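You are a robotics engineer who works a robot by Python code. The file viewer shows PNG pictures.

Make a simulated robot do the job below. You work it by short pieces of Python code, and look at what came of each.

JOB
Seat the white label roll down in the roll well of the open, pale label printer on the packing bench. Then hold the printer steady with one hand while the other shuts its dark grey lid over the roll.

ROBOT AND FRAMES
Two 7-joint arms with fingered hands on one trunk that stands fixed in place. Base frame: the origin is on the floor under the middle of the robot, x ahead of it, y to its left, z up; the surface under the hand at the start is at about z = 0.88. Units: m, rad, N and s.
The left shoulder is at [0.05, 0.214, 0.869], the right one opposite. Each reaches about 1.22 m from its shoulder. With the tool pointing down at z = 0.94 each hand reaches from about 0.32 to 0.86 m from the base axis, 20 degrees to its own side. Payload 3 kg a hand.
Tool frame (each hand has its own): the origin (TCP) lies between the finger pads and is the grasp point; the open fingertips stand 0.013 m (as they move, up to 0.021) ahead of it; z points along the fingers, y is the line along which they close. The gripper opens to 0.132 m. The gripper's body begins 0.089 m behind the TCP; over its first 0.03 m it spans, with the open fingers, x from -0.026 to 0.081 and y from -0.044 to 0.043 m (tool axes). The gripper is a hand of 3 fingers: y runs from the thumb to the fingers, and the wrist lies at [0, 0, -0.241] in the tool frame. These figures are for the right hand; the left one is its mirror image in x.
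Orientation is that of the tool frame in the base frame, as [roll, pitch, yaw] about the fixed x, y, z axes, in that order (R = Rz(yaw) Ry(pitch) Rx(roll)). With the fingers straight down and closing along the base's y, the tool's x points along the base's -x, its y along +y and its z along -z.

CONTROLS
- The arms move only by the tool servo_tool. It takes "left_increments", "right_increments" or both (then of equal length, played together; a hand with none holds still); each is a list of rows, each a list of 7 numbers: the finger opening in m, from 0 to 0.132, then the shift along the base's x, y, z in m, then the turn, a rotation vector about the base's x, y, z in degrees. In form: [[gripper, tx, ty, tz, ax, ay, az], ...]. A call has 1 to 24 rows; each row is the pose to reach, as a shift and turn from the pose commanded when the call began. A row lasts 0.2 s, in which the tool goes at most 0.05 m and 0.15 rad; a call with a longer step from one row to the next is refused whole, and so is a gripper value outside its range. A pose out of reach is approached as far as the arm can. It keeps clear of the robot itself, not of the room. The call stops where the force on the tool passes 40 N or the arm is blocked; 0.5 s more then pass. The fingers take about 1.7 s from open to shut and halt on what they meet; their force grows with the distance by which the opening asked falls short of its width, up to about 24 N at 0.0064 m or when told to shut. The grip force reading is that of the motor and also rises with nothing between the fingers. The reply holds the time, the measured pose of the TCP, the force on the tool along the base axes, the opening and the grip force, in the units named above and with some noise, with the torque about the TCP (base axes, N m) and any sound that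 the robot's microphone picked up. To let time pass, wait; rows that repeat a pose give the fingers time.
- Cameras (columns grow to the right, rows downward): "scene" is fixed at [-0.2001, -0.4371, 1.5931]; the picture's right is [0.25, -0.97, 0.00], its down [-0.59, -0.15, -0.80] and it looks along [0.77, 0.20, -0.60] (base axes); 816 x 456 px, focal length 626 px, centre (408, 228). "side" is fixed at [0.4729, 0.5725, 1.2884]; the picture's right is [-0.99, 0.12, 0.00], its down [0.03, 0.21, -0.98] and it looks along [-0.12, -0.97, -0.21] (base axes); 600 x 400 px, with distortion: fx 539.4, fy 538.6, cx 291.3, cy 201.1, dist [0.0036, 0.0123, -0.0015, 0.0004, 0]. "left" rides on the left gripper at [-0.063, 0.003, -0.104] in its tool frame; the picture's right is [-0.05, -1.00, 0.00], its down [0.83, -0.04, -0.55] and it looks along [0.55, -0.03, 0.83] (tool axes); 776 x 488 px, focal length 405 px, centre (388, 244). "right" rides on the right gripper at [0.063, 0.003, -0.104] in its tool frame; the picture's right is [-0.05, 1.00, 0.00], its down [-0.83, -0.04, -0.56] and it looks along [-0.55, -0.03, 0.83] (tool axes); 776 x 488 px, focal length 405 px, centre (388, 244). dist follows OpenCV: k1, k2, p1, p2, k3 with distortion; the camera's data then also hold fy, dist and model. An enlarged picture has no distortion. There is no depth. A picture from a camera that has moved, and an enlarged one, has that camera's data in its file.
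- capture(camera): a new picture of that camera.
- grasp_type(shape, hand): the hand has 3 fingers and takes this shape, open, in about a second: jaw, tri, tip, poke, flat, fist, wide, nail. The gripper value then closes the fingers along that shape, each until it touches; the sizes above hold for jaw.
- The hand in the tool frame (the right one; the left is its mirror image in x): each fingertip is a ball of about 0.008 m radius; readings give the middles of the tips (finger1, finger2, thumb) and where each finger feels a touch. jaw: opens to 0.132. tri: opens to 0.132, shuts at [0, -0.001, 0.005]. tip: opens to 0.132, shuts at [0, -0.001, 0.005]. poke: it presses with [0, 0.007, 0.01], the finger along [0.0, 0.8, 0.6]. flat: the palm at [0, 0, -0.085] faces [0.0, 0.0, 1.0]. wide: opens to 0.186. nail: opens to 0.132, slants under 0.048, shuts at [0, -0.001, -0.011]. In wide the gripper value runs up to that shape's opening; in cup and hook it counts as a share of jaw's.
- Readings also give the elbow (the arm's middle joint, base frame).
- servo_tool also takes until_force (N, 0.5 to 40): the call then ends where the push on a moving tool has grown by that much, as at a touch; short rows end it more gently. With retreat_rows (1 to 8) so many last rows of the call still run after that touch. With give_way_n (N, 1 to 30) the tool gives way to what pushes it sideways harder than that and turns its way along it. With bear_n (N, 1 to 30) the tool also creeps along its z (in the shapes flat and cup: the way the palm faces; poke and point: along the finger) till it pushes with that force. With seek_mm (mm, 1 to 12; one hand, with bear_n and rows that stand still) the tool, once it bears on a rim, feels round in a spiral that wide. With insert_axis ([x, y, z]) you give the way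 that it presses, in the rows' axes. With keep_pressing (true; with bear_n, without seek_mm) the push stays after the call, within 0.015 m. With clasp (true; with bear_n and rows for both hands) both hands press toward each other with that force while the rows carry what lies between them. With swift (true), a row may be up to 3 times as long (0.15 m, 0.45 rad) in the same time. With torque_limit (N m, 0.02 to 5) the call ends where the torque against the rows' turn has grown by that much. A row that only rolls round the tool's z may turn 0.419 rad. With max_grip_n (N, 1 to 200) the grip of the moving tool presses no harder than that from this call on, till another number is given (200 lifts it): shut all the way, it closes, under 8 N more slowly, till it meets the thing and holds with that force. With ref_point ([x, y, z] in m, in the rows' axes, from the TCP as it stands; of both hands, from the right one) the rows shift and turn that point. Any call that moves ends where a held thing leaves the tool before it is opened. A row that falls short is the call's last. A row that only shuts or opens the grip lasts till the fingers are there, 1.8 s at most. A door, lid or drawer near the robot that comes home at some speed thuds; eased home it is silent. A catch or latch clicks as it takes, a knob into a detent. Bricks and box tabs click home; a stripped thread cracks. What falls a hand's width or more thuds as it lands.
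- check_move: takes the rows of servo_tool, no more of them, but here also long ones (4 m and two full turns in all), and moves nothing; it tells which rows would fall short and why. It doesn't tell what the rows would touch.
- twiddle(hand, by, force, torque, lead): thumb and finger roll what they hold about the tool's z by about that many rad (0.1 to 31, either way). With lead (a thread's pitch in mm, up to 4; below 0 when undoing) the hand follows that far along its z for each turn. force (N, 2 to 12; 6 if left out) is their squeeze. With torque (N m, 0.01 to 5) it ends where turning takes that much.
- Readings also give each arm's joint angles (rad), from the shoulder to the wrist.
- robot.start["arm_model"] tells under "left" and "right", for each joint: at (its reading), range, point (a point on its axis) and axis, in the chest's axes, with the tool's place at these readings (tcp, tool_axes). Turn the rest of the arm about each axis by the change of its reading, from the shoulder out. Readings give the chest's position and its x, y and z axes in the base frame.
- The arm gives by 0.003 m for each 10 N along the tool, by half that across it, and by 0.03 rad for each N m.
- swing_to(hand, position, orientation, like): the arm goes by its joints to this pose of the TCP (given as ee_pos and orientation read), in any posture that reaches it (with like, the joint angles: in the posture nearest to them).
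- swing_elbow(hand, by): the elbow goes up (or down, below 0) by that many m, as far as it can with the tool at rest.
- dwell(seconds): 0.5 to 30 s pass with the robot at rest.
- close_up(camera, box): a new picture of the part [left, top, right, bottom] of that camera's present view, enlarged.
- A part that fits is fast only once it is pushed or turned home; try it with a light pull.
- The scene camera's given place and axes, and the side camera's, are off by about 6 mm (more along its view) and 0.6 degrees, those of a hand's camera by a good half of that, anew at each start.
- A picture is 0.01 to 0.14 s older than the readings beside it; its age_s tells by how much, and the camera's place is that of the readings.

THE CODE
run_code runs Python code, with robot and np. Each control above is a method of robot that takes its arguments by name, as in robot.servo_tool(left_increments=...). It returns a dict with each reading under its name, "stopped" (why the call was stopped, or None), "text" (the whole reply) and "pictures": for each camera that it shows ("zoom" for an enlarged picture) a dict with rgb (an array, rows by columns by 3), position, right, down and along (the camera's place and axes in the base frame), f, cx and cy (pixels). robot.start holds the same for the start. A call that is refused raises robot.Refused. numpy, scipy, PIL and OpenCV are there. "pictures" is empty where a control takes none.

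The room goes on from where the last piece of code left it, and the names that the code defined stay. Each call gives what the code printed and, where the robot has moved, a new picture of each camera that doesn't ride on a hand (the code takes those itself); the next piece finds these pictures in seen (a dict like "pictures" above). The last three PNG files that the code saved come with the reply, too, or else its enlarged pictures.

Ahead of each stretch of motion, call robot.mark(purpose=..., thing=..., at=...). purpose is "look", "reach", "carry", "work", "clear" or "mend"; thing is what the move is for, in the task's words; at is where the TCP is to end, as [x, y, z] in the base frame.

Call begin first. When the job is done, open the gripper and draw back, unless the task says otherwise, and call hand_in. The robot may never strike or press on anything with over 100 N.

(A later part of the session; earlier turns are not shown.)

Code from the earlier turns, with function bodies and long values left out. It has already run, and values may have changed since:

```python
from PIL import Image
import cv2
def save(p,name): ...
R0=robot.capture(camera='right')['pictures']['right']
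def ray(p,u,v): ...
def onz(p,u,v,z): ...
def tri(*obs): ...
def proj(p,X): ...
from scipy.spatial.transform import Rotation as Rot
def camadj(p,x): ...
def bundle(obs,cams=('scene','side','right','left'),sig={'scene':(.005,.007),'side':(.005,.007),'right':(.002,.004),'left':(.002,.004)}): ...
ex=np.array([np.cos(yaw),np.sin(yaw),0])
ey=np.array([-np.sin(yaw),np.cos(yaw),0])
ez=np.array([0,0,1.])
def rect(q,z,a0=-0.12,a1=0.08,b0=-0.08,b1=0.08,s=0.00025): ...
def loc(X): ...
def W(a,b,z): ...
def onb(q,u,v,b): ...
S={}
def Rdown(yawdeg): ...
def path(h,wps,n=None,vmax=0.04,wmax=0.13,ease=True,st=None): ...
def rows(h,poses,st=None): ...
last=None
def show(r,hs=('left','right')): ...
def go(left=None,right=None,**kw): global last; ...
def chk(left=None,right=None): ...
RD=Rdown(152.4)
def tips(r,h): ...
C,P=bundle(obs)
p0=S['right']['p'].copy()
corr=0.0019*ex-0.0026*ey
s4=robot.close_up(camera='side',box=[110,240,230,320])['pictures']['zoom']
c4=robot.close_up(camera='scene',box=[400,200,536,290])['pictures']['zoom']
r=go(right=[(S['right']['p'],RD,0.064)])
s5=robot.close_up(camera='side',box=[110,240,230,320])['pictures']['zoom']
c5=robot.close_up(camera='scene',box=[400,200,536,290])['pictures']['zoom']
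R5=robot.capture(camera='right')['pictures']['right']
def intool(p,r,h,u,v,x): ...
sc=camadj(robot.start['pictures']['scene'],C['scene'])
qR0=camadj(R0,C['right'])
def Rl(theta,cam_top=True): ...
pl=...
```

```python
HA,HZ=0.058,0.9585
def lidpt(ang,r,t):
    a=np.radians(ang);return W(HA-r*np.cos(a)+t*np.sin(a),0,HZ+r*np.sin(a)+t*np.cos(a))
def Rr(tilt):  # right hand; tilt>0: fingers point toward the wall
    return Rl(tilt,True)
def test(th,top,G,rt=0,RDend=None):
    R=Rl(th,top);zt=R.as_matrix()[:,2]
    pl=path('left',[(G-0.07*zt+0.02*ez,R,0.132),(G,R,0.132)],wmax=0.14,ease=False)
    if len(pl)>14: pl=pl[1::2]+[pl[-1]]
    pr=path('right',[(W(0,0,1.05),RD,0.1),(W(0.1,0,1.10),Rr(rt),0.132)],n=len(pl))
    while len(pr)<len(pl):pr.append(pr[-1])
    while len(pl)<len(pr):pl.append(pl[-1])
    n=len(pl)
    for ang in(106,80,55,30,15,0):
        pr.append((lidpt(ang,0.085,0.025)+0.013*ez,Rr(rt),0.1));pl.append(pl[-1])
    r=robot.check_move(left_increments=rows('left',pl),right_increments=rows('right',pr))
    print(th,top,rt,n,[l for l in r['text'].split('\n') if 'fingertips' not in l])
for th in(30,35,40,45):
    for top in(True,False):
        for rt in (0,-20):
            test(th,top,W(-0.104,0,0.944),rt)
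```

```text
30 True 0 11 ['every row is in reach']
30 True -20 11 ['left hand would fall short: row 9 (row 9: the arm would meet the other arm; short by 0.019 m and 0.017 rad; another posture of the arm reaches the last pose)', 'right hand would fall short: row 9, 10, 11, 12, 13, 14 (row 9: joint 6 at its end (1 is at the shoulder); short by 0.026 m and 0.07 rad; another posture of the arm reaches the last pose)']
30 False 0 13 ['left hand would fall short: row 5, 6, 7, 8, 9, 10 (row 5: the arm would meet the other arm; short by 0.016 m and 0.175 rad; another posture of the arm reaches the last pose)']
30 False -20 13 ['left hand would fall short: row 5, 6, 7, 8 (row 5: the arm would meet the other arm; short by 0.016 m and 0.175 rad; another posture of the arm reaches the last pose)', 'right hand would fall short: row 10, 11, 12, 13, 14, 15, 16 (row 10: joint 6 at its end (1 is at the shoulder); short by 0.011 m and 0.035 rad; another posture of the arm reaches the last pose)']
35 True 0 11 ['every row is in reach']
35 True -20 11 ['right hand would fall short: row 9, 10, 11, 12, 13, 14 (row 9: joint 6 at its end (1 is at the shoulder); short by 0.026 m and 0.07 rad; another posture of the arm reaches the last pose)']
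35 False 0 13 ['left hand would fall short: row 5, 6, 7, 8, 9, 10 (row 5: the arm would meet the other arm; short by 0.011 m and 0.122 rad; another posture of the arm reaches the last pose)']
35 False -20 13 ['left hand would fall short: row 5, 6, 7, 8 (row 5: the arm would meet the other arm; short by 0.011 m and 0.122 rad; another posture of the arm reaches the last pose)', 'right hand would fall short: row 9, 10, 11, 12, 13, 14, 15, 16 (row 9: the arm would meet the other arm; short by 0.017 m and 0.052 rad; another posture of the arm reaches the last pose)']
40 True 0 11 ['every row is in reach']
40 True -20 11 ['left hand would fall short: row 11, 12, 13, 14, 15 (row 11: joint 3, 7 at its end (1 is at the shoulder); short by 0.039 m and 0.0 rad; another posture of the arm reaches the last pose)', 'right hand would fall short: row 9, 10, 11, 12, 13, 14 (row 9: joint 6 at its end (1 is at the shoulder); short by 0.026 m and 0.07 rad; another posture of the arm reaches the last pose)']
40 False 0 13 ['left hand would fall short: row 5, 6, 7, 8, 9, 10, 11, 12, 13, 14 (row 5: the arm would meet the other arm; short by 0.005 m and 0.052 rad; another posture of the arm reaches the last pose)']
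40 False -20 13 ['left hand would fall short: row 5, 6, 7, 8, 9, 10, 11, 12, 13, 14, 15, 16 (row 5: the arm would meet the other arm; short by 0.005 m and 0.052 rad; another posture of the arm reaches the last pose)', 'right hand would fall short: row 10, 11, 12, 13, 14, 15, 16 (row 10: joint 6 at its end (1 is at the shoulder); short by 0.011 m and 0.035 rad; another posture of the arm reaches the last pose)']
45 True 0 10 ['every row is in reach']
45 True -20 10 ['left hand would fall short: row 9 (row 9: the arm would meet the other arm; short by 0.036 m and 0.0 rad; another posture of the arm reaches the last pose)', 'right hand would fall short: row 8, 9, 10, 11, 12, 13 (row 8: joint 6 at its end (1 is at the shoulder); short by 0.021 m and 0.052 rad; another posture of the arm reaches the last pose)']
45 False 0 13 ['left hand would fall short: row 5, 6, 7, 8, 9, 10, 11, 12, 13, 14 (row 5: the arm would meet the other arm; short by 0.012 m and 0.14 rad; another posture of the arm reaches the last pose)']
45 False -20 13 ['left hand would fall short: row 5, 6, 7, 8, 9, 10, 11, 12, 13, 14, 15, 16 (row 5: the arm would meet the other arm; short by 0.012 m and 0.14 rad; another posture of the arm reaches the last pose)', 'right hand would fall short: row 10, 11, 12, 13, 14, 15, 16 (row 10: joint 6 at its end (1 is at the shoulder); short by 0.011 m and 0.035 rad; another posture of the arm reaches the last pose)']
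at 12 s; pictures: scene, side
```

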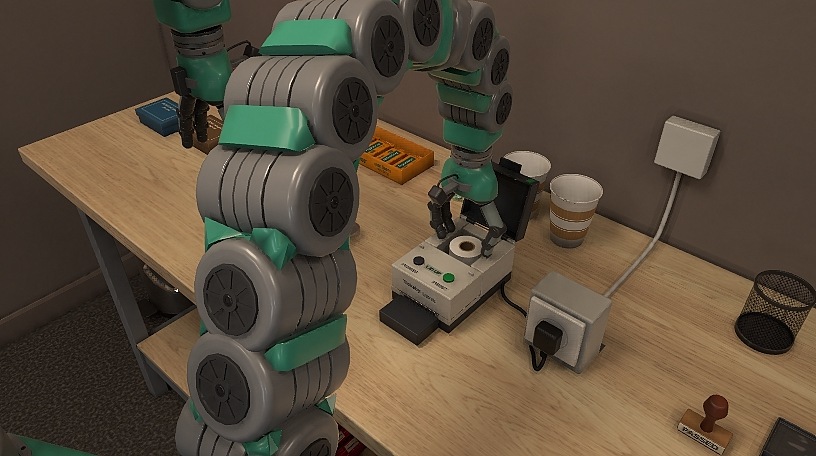

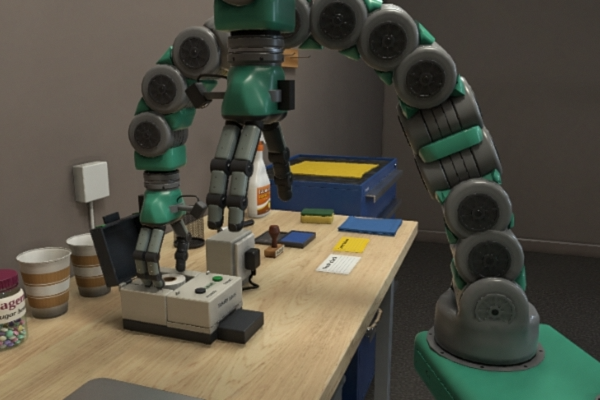

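```python
RL=Rdown(62.4)
def prof(n,ramp=0.12):
    uu=np.linspace(0,1,801);v=np.minimum(1,np.minimum(uu,1-uu)/ramp+0.1);cs=np.r_[0,np.cumsum((v[1:]+v[:-1])/2)]
    return np.interp(np.arange(1,n+1)/n,uu,cs/cs[-1])
def leftplan(th,n=24,back=0.055):
    R=Rl(th,False);zt=R.as_matrix()[:,2];G=W(-0.099,0,0.942)-0.005*zt
    pre=G-back*zt;p0=S['left']['p'];y0=S['left']['R'].as_euler('xyz',degrees=True)[2]
    out=[]
    for u in prof(n,0.08):
        Ru=Rot.from_rotvec(-ey*np.radians(th)*u)*Rdown(y0+(-27.6-y0)*u)
        c=W(-0.2,0.06,1.06)
        p=(1-u)**2*p0+2*u*(1-u)*c+u*u*pre
        out.append((p,Ru,0.132))
    assert (out[-1][1]*R.inv()).magnitude()<1e-3
    return out,G,R
def fingerpose(ang,rf,g=0.045):
    c=lidpt(ang,rf,0.0245+0.008);return c-ex*(g/2+0.008)+0.005*ez
def rightplan(n=24,m=15):
    pr=path('right',[(W(0.001,0,1.02),Rdown(135),0.06),(W(0.02,0,1.075),Rdown(105),0.055),(W(0.065,0,1.098),Rdown(75),0.05),(W(0.097,0,1.088),RL,0.045)],n=m)
    while len(pr)<n:pr.append(pr[-1])
    return pr
for th in(35,40,43):
    pl,G,R=leftplan(th);pr=rightplan()
    ra=Rot.concatenate([S['left']['R']]+[p[1] for p in pl]);print('max step',(ra[1:]*ra[:-1].inv()).magnitude().max())
    r=robot.check_move(left_increments=rows('left',pl),right_increments=rows('right',pr));print(th,r['text'].split('\n')[:2])
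    pl2=pl[1::2]+[(G,R,0.132)];pr2=pr[1::2]+[(W(0.097,0,1.05),RL,0.045)]
    for ang,rf in[(100,.095),(80,.087),(60,.08),(40,.075),(20,.072),(10,.072),(0,.075),(-3,.075)]:
        pr2.append((fingerpose(ang,rf),RL,0.045));pl2.append(pl2[-1])
    r=robot.check_move(left_increments=rows('left',pl2),right_increments=rows('right',pr2));print(th,r['text'])
```

```text
max step 0.1408439290146462
35 ['every row is in reach', 'left fingertips at the last pose, as now bent (base frame): [[0.418, -0.332, 0.98], [0.435, -0.341, 0.994], [0.495, -0.204, 0.988]]']
35 every row is in reach
left fingertips at the last pose, as now bent (base frame): [[0.445, -0.347, 0.935], [0.463, -0.356, 0.949], [0.523, -0.219, 0.943]]
right fingertips at the last pose, as now bent (base frame): [[0.573, -0.316, 0.988], [0.562, -0.337, 0.988], [0.497, -0.289, 0.989]]
max step 0.14164535781254417
40 ['every row is in reach', 'left fingertips at the last pose, as now bent (base frame): [[0.415, -0.331, 0.976], [0.431, -0.339, 0.992], [0.491, -0.203, 0.985]]']
40 every row is in reach
left fingertips at the last pose, as now bent (base frame): [[0.446, -0.347, 0.934], [0.462, -0.356, 0.949], [0.523, -0.219, 0.943]]
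right fingertips at the last pose, as now bent (base frame): [[0.573, -0.316, 0.988], [0.562, -0.337, 0.988], [0.497, -0.289, 0.989]]
max step 0.1421750108185209
43 ['every row is in reach', 'left fingertips at the last pose, as now bent (base frame): [[0.413, -0.33, 0.974], [0.429, -0.338, 0.99], [0.489, -0.202, 0.983]]']
43 every row is in reach
left fingertips at the last pose, as now bent (base frame): [[0.446, -0.347, 0.934], [0.462, -0.355, 0.95], [0.523, -0.219, 0.943]]
right fingertips at the last pose, as now bent (base frame): [[0.573, -0.316, 0.988], [0.562, -0.337, 0.988], [0.497, -0.289, 0.989]]
at 12 s; pictures: scene, side
```

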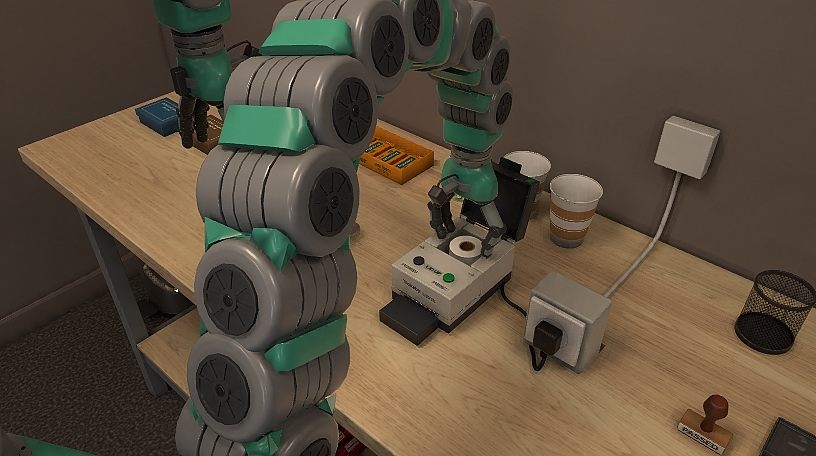

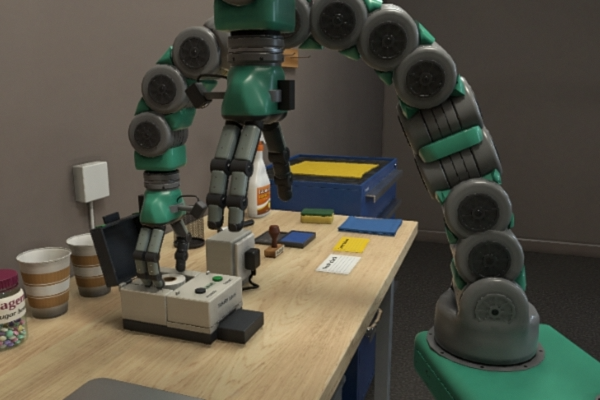

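```python
pl,GL,RLeft=leftplan(40);pr=rightplan(m=18)
rr=robot.check_move(left_increments=rows('left',pl),right_increments=rows('right',pr));print(rr['text'].split('\n')[0])
assert rr['text'].startswith('every row')
robot.mark(purpose='reach',thing='label printer (left hand, to hold it) and its lid (right hand)',at=[float(v) for v in GL])
r=go(left=pl,right=pr);show(r);print(r['left_joint angles'],r['right_joint angles'],[loc(t) for t in tips(r,'left')],[loc(t) for t in tips(r,'right')])
L6=robot.capture(camera='left')['pictures']['left']; save(L6,'L6.png')
R6=robot.capture(camera='right')['pictures']['right']; save(R6,'R6.png')
s6=robot.close_up(camera='side',box=[60,160,345,350])['pictures']['zoom']; save(s6,'s6.png')
```

```text
every row is in reach
t 17.5 stopped None
left [ 0.4561 -0.2675  0.989 ] loc [-0.1359  0.0012  0.989 ] rpy [-3.14, -0.696, -0.486] F [0.2, 0.2, 0.6] T [0.04, -0.01, 0.01] w 0.1319 gf 0.1
right [ 0.6636 -0.3757  1.0883] loc [0.0981 0.0014 1.0883] rpy [3.141, -0.002, 1.087] F [0.1, 0.8, -0.1] T [-0.07, -0.02, 0.01] w 0.0456 gf 0.0
[-0.998, 0.094, -0.077, 0.506, -0.763, 0.11, -0.304] [0.59, 0.223, -0.194, 0.15, 0.312, 0.606, 0.222] [array([-0.1423, -0.0722,  0.978 ]), array([-0.123 , -0.0739,  0.9925]), array([-0.1338,  0.0755,  0.9864])] [array([0.1295, 0.0131, 1.0827]), array([ 0.1297, -0.0108,  1.0832]), array([0.0662, 0.0018, 1.0841])]
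at 18 s; pictures: scene, side, L6.png, R6.png, s6.png
```

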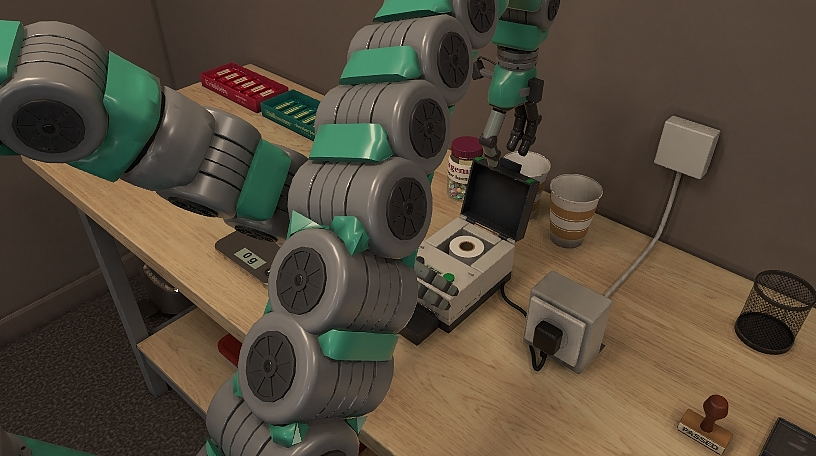

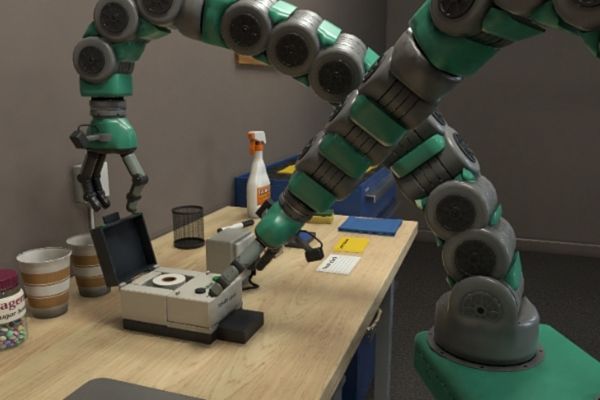

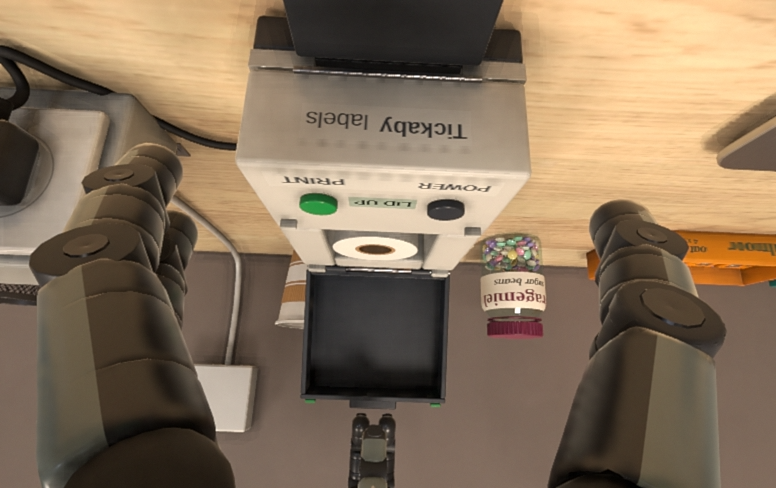

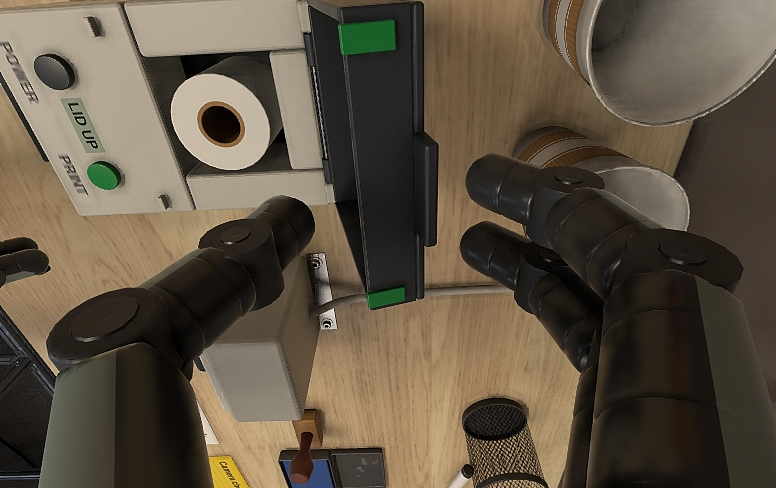

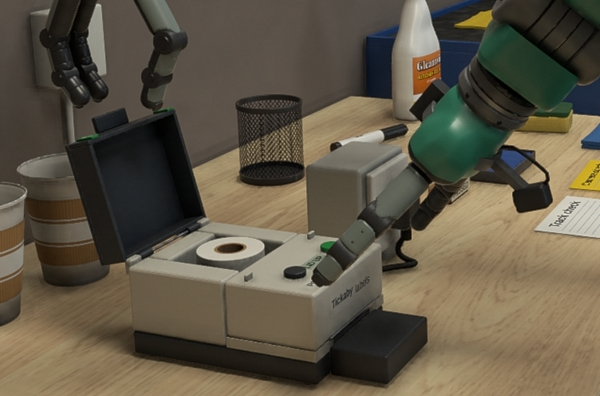

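```python
for uv in[(237,159),(529,173)]: print('front corner',loc(onz(L6,*uv,0.956)))
for uv in[(318,205),(446,210)]: print('button',loc(onz(L6,*uv,0.9614)))
for uv in[(104,175),(52,71)]: print('button R6',loc(onz(R6,*uv,0.9614)))
for uv in[(438,143),(436,245),(427,143)]: print('tab',loc(onz(R6,*uv,1.065)))
for uv in[(342,8),(370,308)]: print('rim',loc(onz(R6,*uv,1.055)))
for uv in[(423,3),(424,297)]: print('topedge',loc(onz(R6,*uv,1.048)))
print(loc(GL))
```

```text
front corner [-0.1167 -0.0541  0.956 ]
front corner [-0.1163  0.0544  0.956 ]
button [-0.0881 -0.0277  0.9614]
button [-0.0887  0.0279  0.9614]
button R6 [-0.0806 -0.0281  0.9614]
button R6 [-0.0818  0.032   0.9614]
tab [0.1137 0.019  1.065 ]
tab [ 0.1135 -0.0209  1.065 ]
tab [0.1101 0.0192 1.065 ]
rim [0.0859 0.0579 1.055 ]
rim [ 0.0849 -0.0608  1.055 ]
topedge [0.1102 0.0575 1.048 ]
topedge [ 0.11   -0.0616  1.048 ]
[-0.1022  0.      0.9458]
at 18 s; pictures: none, as the robot has not moved
```

```python
def overlay(p,c,pts,name,lines=()):
    q=camadj(p,C[c]) if c else p;im=cv2.resize(np.asarray(p['rgb']),None,fx=2,fy=2,interpolation=cv2.INTER_CUBIC)
    for X,col in pts:
        uv=proj(q,X);rad=0.008*q['f']/((X-q['position'])@q['along'])
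        cv2.circle(im,tuple(int(round(2*a)) for a in uv),int(2*rad),col,1)
    for A,B in lines:
        cv2.line(im,tuple(int(round(2*a)) for a in proj(q,A)),tuple(int(round(2*a)) for a in proj(q,B)),(0,255,255),1)
    Image.fromarray(im).save(name)
box=[(W(-0.1145,.059,.956),W(-0.1145,-.059,.956)),(W(-0.1145,.059,.956),W(0.055,.059,.956)),(W(-0.1145,-.059,.956),W(0.055,-.059,.956)),(W(-0.1145,.059,.956),W(-0.1145,.059,.902)),(W(-0.1145,-.059,.956),W(-0.1145,-.059,.902))]
TL=tips(last,'left');dG=GL-np.array(last['left_ee_pos'])
s7=robot.close_up(camera='side',box=[160,245,295,335])['pictures']['zoom']
c7=robot.close_up(camera='scene',box=[380,240,516,330])['pictures']['zoom']
pts=[(X,(255,0,0)) for X in TL]+[(X+dG,(0,0,255)) for X in TL]
overlay(s7,'side',pts,'o1.png',box);overlay(c7,'scene',pts,'o2.png',box);overlay(L6,None,pts,'o3.png',box)
```

```text
at 18 s; pictures: o1.png, o2.png, o3.png
```

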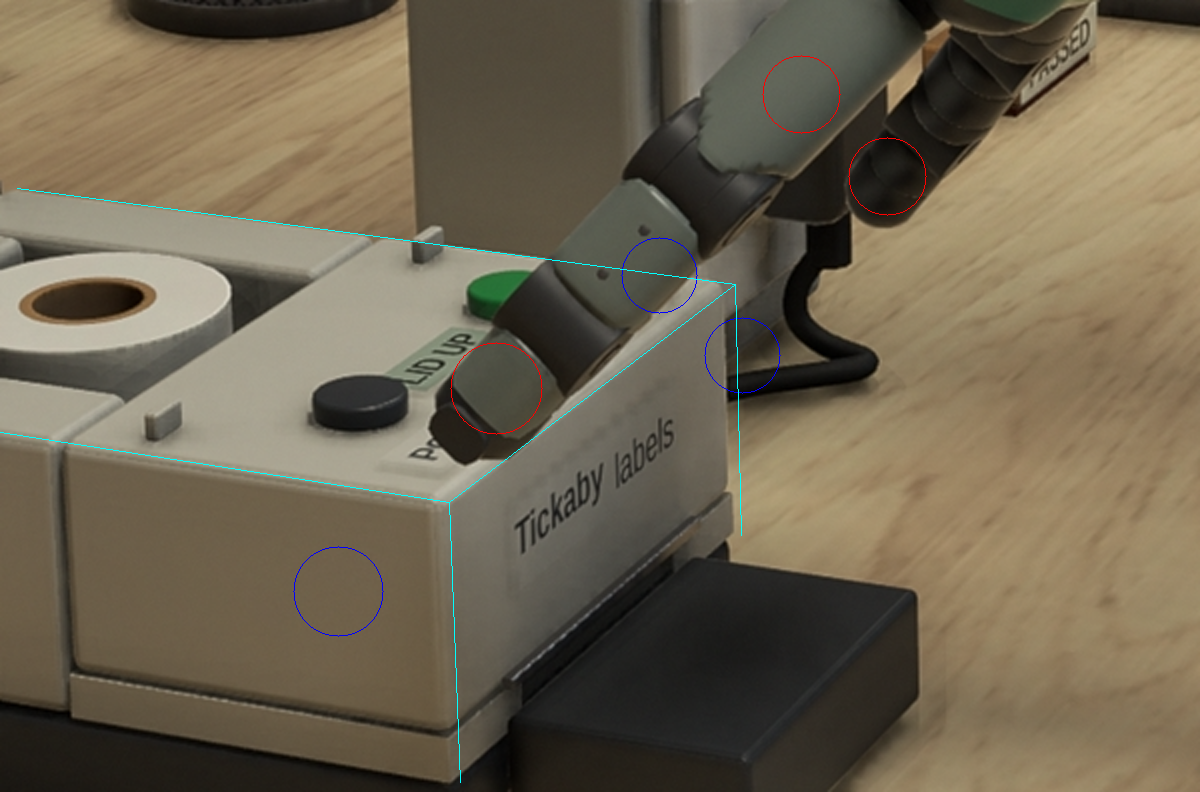

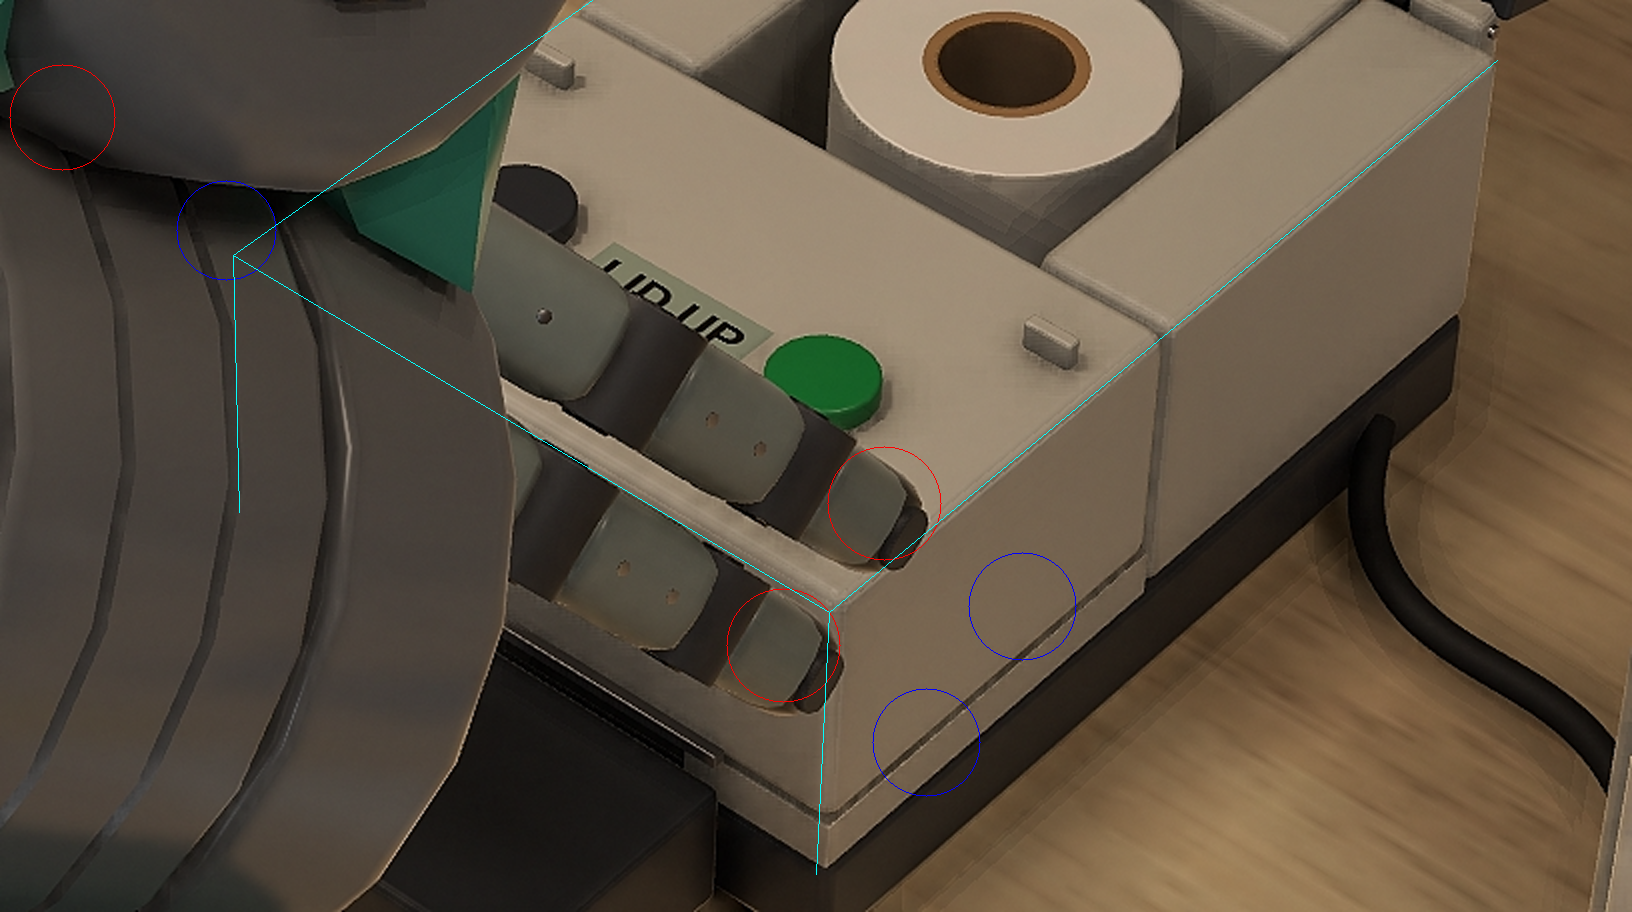

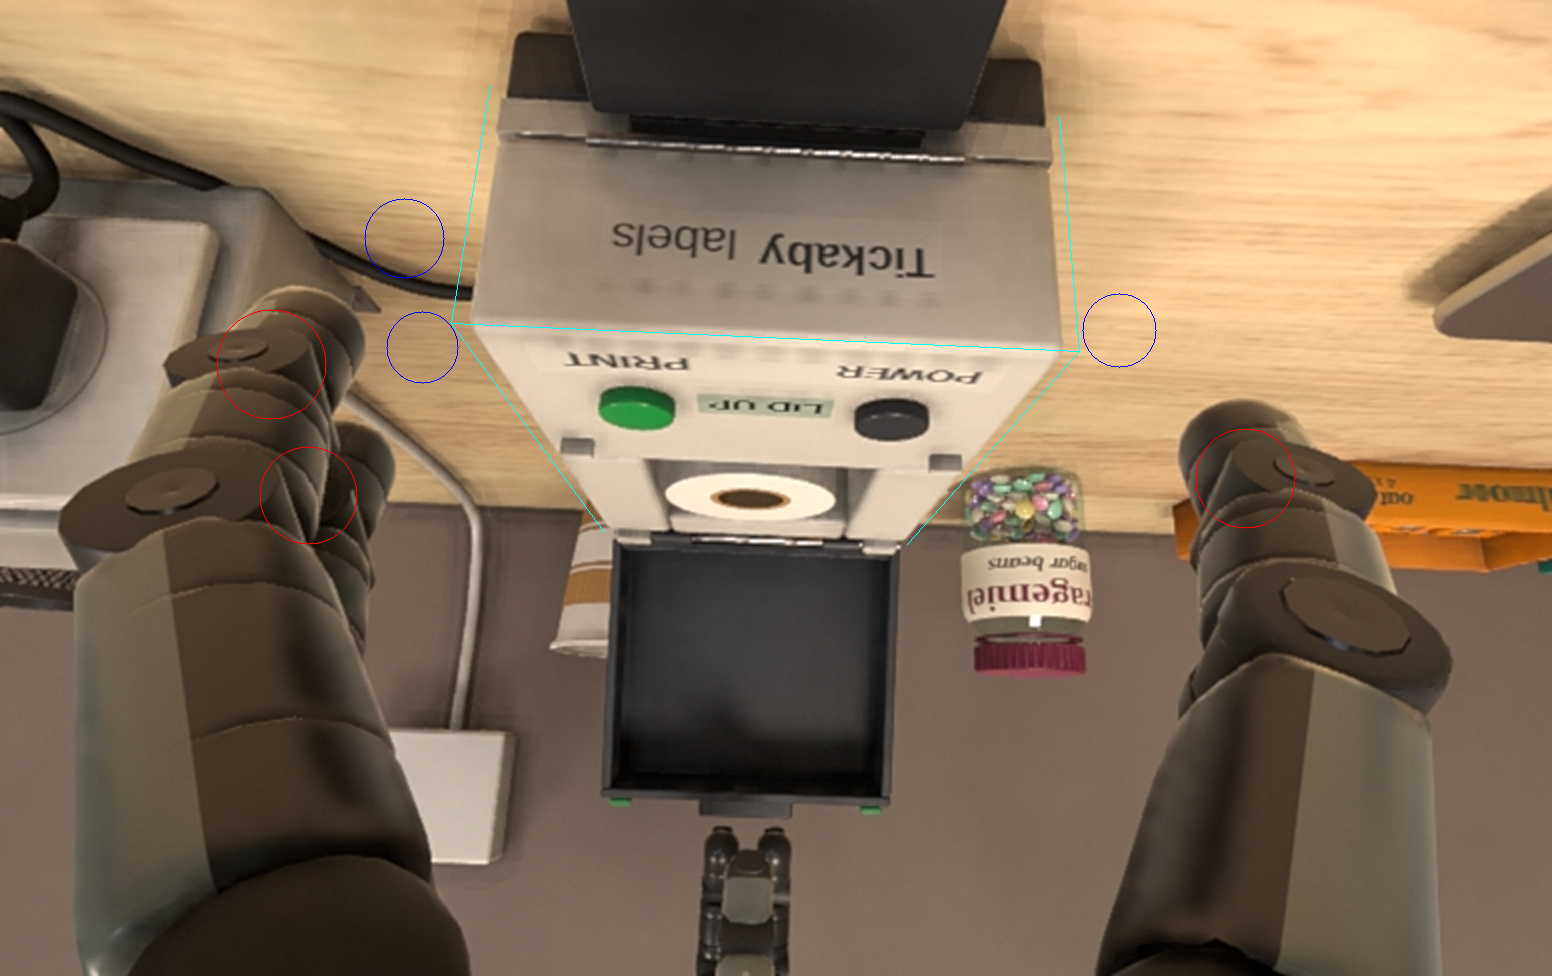

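```python
GL2=GL-0.001*ey
robot.mark(purpose='reach',thing='label printer, to hold it steady',at=[float(v) for v in GL2])
pl=path('left',[(GL2,RLeft,0.132)],n=7);pr=path('right',[(W(0.097,0,1.05),RL,0.045)],n=7)
r=go(left=pl,right=pr);show(r)
r=go(left=[(GL2,RLeft,0.0)],max_grip_n=15);show(r);print(r['left_fingertips'],r.get('left_touch'),r.get('right_touch'))
L8=robot.capture(camera='left')['pictures']['left']; save(L8,'L8.png')
R8=robot.capture(camera='right')['pictures']['right']; save(R8,'R8.png')
s8=robot.close_up(camera='side',box=[60,160,345,350])['pictures']['zoom']; save(s8,'s8.png')
```

```text
t 19.2 stopped None
left [ 0.486  -0.284   0.9459] loc [-0.1018  0.0004  0.9459] rpy [-3.141, -0.695, -0.482] F [0.3, -0.2, 0.1] T [0.01, -0.01, 0.02] w 0.1319 gf 0.1
right [ 0.6625 -0.375   1.0502] loc [0.0968 0.0015 1.0502] rpy [3.141, -0.003, 1.089] F [1.0, 0.6, -0.2] T [0.01, 0.01, 0.02] w 0.0456 gf 0.0
t 20.3 stopped None
left [ 0.4857 -0.284   0.9461] loc [-0.102   0.0003  0.9461] rpy [3.139, -0.695, -0.484] F [0.0, 0.7, 1.0] T [0.02, 0.01, 0.0] w 0.1193 gf 14.5
right [ 0.6623 -0.3761  1.0516] loc [0.0971 0.0005 1.0516] rpy [-3.141, -0.003, 1.089] F [0.4, 0.5, -0.5] T [-0.04, -0.01, -0.01] w 0.0456 gf 0.1
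[[-0.0119, 0.0671, 0.006], [0.0114, 0.0671, 0.0063], [-0.0006, -0.0667, 0.0052]] [[-0.0119, 0.0605, 0.0044], [0.01, 0.061, 0.0025], [-0.0007, -0.0583, -0.0156]] None
at 20 s; pictures: scene, side, L8.png, R8.png, s8.png
```

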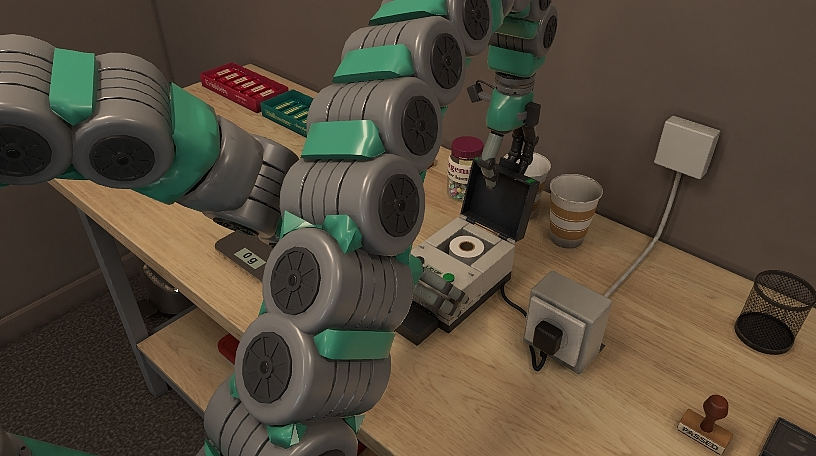

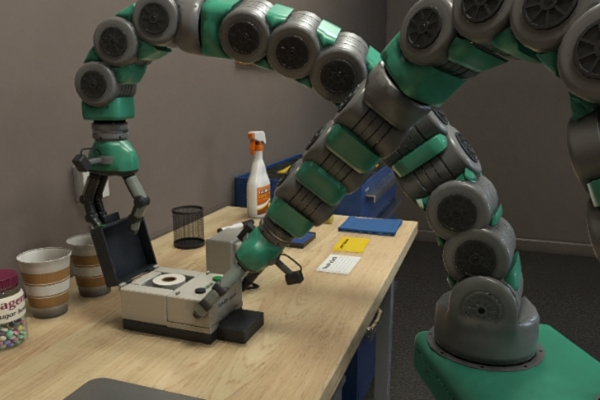

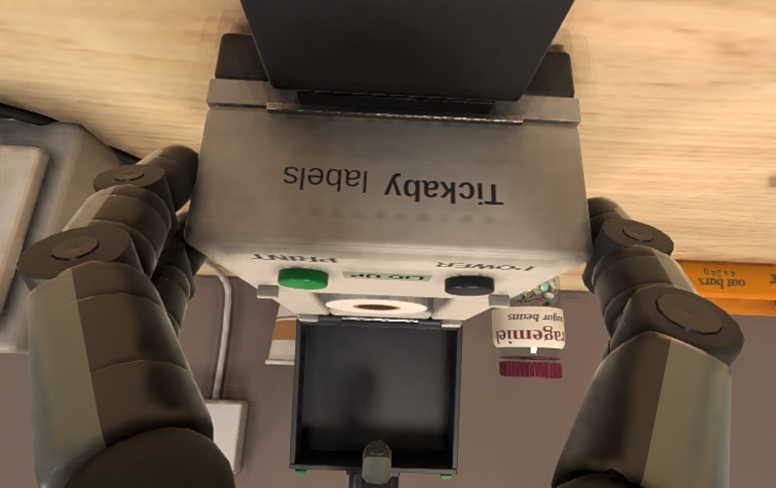

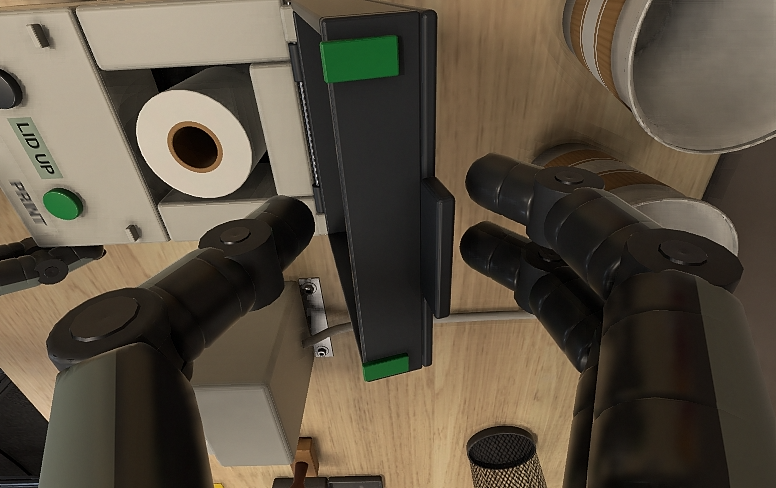

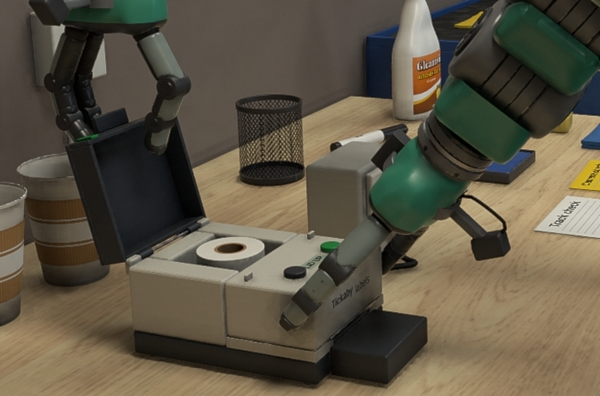

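```python
def rf_of(ang): return float(np.interp(ang,[0,10,20,40,60,80,106,115],[0.076,0.075,0.074,0.076,0.082,0.090,0.099,0.101]))
def fpose(ang): return lidpt(ang,rf_of(ang),0.0245+0.008)-ex*0.0314+0.005*ez
def lidpoly(ang):
    pts=[(0,0),(0.1,0),(0.1,0.019),(0.118,0.019),(0.118,0.0245),(0,0.0245),(0,0)]
    Q=[]
    for (r0,t0),(r1,t1) in zip(pts[:-1],pts[1:]):
        for s in np.linspace(0,1,30): Q.append(loc(lidpt(ang,r0+(r1-r0)*s,t0+(t1-t0)*s))[[0,2]])
    return np.array(Q)
def fing(tcp,sg):
    a,z=loc(tcp)[[0,2]];k=np.array([[0.0317,0.005],[0.039,-0.024],[0.048,-0.054]])
    Q=np.vstack([np.linspace(k[0],k[1],15),np.linspace(k[1],k[2],15)]);return np.c_[a+sg*Q[:,0],z-Q[:,1]]
def clr(A,B): return np.min(np.linalg.norm(A[:,None]-B[None],axis=2))-0.008
for ang in(110,106,100,90,80,70,60,50,40,30,20,15,10,5,0):
    t=fpose(ang);free=next((d for d in np.arange(0,ang+1,0.5) if clr(lidpoly(ang-d),fing(t,-1))<0),None)
    print(ang,loc(t),'thumb',round(clr(lidpoly(ang),fing(t,-1)),4),'fingers',round(clr(lidpoly(ang),fing(t,1)),4),'free play',free)
angs=110+(12-110)*prof(16,0.2)
arc=[(fpose(a),RL,0.045) for a in angs]
print(np.round(angs,1));chk(right=arc+[(fpose(0),RL,0.045),(fpose(-4),RL,0.045)])
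```

```text
110 [ 0.0913 -0.      1.0462] thumb 0.0188 fingers -0.0016 free play 13.5
106 [ 0.0851 -0.      1.0497] thumb 0.0202 fingers -0.0003 free play 14.0
100 [ 0.0754 -0.      1.0533] thumb 0.0216 fingers 0.0003 free play 14.5
90 [0.0591 0.     1.057 ] thumb 0.0226 fingers 0.0003 free play 13.5
80 [ 0.043  -0.      1.0578] thumb 0.0217 fingers 0.0003 free play 13.0
70 [ 0.0277 -0.      1.0554] thumb 0.0198 fingers 0.0003 free play 18.0
60 [ 0.0137 -0.      1.0508] thumb 0.018 fingers 0.0003 free play 15.5
50 [0.0007 0.     1.0449] thumb 0.0172 fingers 0.0004 free play 13.0
40 [-0.0107  0.      1.0372] thumb 0.0176 fingers 0.0003 free play 10.0
30 [-0.0221  0.      1.0291] thumb 0.0129 fingers 0.0003 free play None
20 [-0.0318  0.      1.0193] thumb 0.0093 fingers 0.0001 free play None
15 [-0.0369  0.      1.0142] thumb 0.0097 fingers 0.0001 free play None
10 [-0.0416 -0.      1.0085] thumb 0.0111 fingers 0.0002 free play None
5 [-0.0458 -0.      1.0025] thumb 0.0125 fingers 0.0003 free play None
0 [-0.0494  0.      0.996 ] thumb 0.0146 fingers 0.0002 free play None
[108.1 104.   97.5  90.2  82.9  75.6  68.3  61.   53.7  46.4  39.1  31.8
  24.5  18.   13.9  12. ]
every row is in reach
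right fingertips at the last pose, as now bent (base frame): [[0.564, -0.311, 0.986], [0.553, -0.332, 0.986], [0.503, -0.292, 0.987]]
at 20 s; pictures: scene, side
```

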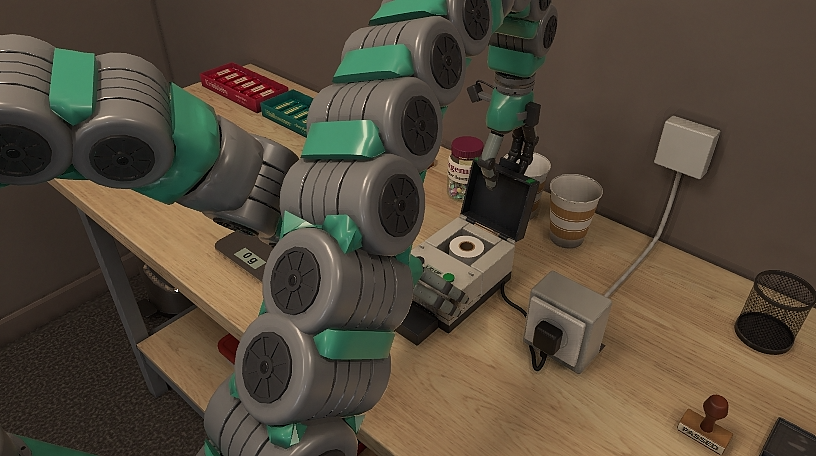

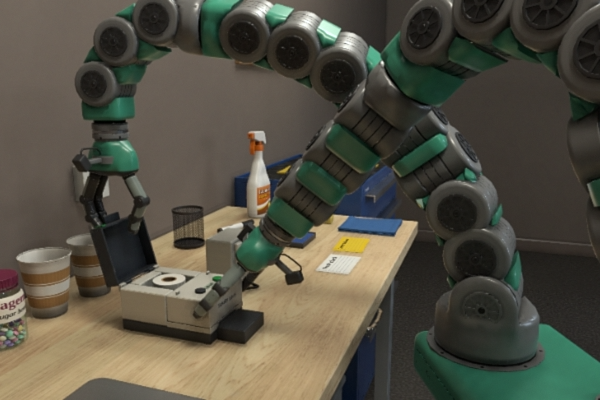

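```python
def rf_of(ang): return float(np.interp(ang,[0,10,20,30,40,60,80,106,115],[0.073,0.068,0.067,0.067,0.070,0.079,0.090,0.100,0.104]))
for ang in(60,50,40,30,25,20,15,10,5,0):
    t=fpose(ang);free=next((d for d in np.arange(0,ang+1,0.5) if clr(lidpoly(ang-d),fing(t,-1))<0),None)
    print(ang,round(clr(lidpoly(ang),fing(t,-1)),4),free)
arc=[(fpose(a),RL,0.045) for a in angs]
assert min(clr(lidpoly(a),fing(fpose(a),-1)) for a in angs)>0.0015
robot.mark(purpose='work',thing='dark grey lid of the label printer',at=[float(v) for v in fpose(0)])
r=go(right=arc);print(r['text'])
L9=robot.capture(camera='left')['pictures']['left']; save(L9,'L9.png')
R9=robot.capture(camera='right')['pictures']['right']; save(R9,'R9.png')
s9=robot.close_up(camera='side',box=[100,200,295,330])['pictures']['zoom']; save(s9,'s9.png')
```

```text
60 0.0165 15.0
50 0.0139 11.5
40 0.012 8.0
30 0.0072 4.5
25 0.0051 3.5
20 0.0034 3.0
15 0.0028 None
10 0.0041 None
5 0.0076 None
0 0.0118 None
time_s: 24.0
left_ee_pos: [0.4858, -0.284, 0.946]
left_orientation: [3.138, -0.693, -0.483]
left_contact_force: [0.8, 2.4, 0.3]
left_ft_torque: [-0.01, 0.01, -0.02]
left_gripper_width: 0.1183
left_grasp_force: 14.7
left_shape: jaw
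left_fingertips: [[-0.0119, 0.0651, 0.0066], [0.0112, 0.0663, 0.0063], [0.0001, -0.0656, 0.0049]]
left_touch: [[-0.0134, 0.0611, 0.0039], [0.0115, 0.0612, 0.0026], [0.0003, -0.0588, -0.0167]]
left_joint angles: [-0.934, 0.134, -0.12, 0.492, -0.75, 0.077, -0.269]
left_elbow: [0.2, -0.0783, 1.3445]
right_ee_pos: [0.5485, -0.3158, 1.0087]
right_orientation: [3.141, -0.003, 1.089]
right_contact_force: [0.1, 0.3, 0.2]
right_ft_torque: [0.0, -0.01, 0.02]
right_gripper_width: 0.0457
right_grasp_force: 0.1
right_shape: jaw
right_fingertips: [[0.0117, 0.0314, 0.0056], [-0.0122, 0.0316, 0.0051], [0.0003, -0.0319, 0.0042]]
right_joint angles: [0.436, 0.096, -0.22, 0.386, 0.436, 0.436, 0.058]
right_elbow: [0.3432, -0.2234, 1.4042]
right joints allow a turn about the tool's z of: [0.175, -3.665]
chest position: [0.0006, -0.0007, 0.9548]
chest axes: [[1.0, 0.0, 0.0], [0.0, 1.0, 0.0], [0.0, 0.0, 1.0]]
at 24 s; pictures: scene, side, L9.png, R9.png, s9.png
```

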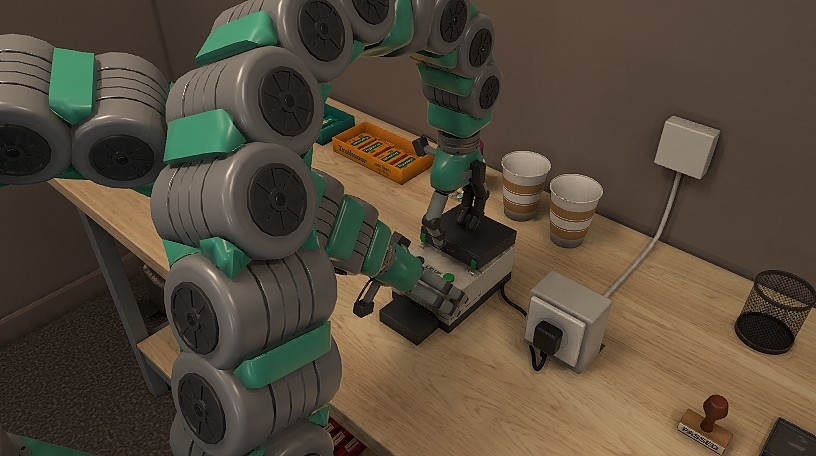

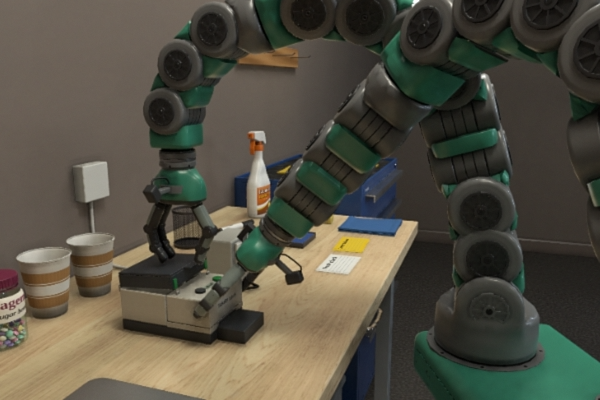

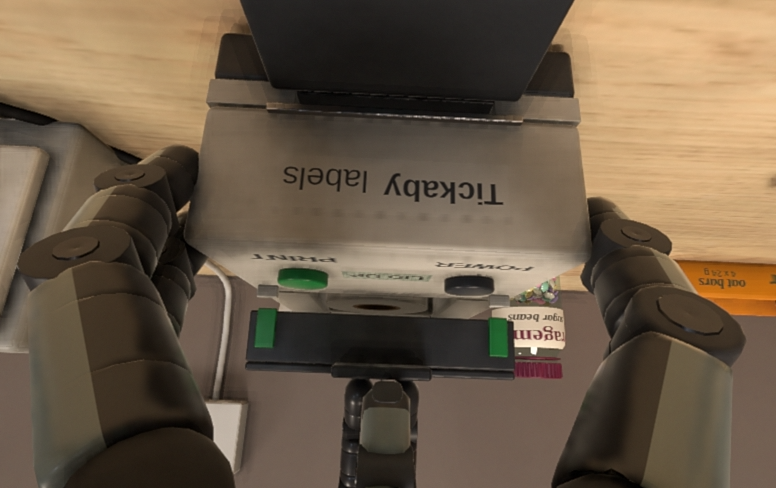

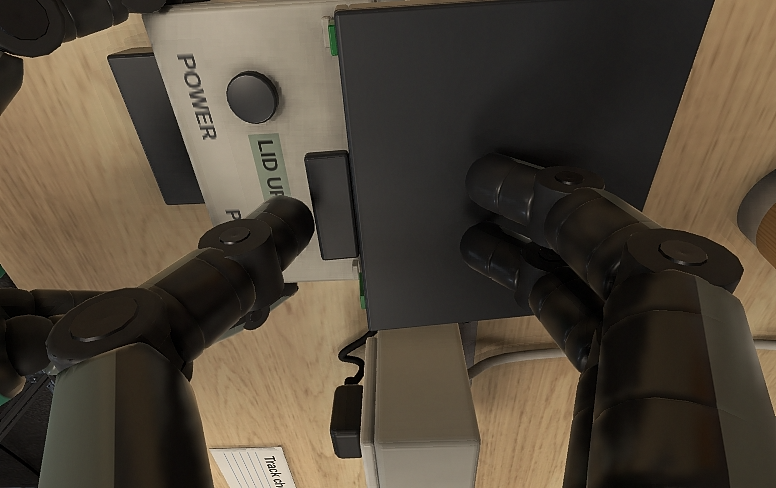

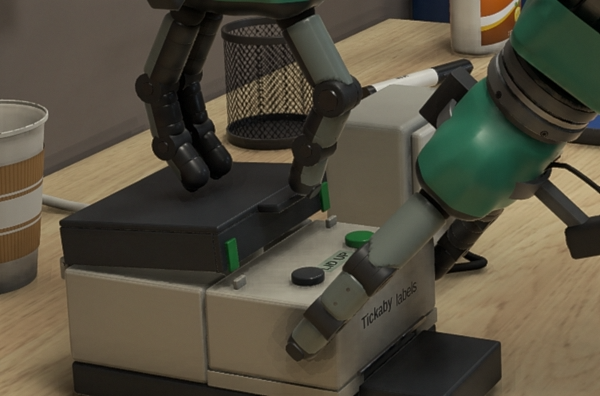

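```python
print(loc(S['right']['p']))
pr=[(W(a,0,z),RL,0.045) for a,z in[(-0.041,1.0065),(-0.045,1.004),(-0.048,1.001),(-0.049,0.9985),(-0.0495,0.996),(-0.0495,0.994),(-0.0495,0.992),(-0.0495,0.990),(-0.0495,0.988)]]
r=go(right=pr,until_force=10);print(r['text'])
L10=robot.capture(camera='left')['pictures']['left']; save(L10,'L10.png')
R10=robot.capture(camera='right')['pictures']['right']; save(R10,'R10.png')
s10=robot.close_up(camera='side',box=[100,200,295,330])['pictures']['zoom']; save(s10,'s10.png')
```

```text
[-0.033   0.      1.0094]
time_s: 26.1
left_ee_pos: [0.4858, -0.2839, 0.946]
left_orientation: [3.14, -0.695, -0.483]
left_contact_force: [0.0, 0.5, -1.0]
left_ft_torque: [-0.06, 0.03, -0.04]
left_gripper_width: 0.1183
left_grasp_force: 14.9
left_shape: jaw
left_fingertips: [[-0.0119, 0.0651, 0.0066], [0.0112, 0.0663, 0.0063], [0.0001, -0.0656, 0.0049]]
left_touch: [[-0.0117, 0.0609, 0.0039], [0.0105, 0.061, 0.0027], [0.0003, -0.0586, -0.0155]]
left_joint angles: [-0.934, 0.134, -0.12, 0.492, -0.75, 0.077, -0.269]
left_elbow: [0.2, -0.0783, 1.3445]
right_ee_pos: [0.5335, -0.3075, 1.0005]
right_orientation: [3.129, -0.003, 1.089]
right_contact_force: [0.7, 1.1, 2.0]
right_ft_torque: [-0.03, -0.05, 0.01]
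right_gripper_width: 0.0454
right_grasp_force: 0.1
right_shape: jaw
right_fingertips: [[0.0119, 0.0312, 0.006], [-0.0123, 0.0308, 0.0068], [0.0003, -0.0319, 0.0042]]
right_touch: [[0.0112, 0.0319, 0.0144], [-0.0118, 0.0311, 0.0151], -]
right_joint angles: [0.401, 0.084, -0.218, 0.412, 0.447, 0.414, 0.047]
right_elbow: [0.3307, -0.2151, 1.4051]
right joints allow a turn about the tool's z of: [0.0, -3.665]
chest position: [0.0006, -0.0007, 0.9548]
chest axes: [[1.0, 0.0001, 0.0], [-0.0001, 1.0, 0.0], [0.0, 0.0, 1.0]]
heard: click
stopped in row 7 (right hand): the force on the tool changed by as much as was asked; the commanded pose now lies on the row's line, as far along as the tool got
at 26 s; pictures: scene, side, L10.png, R10.png, s10.png
```

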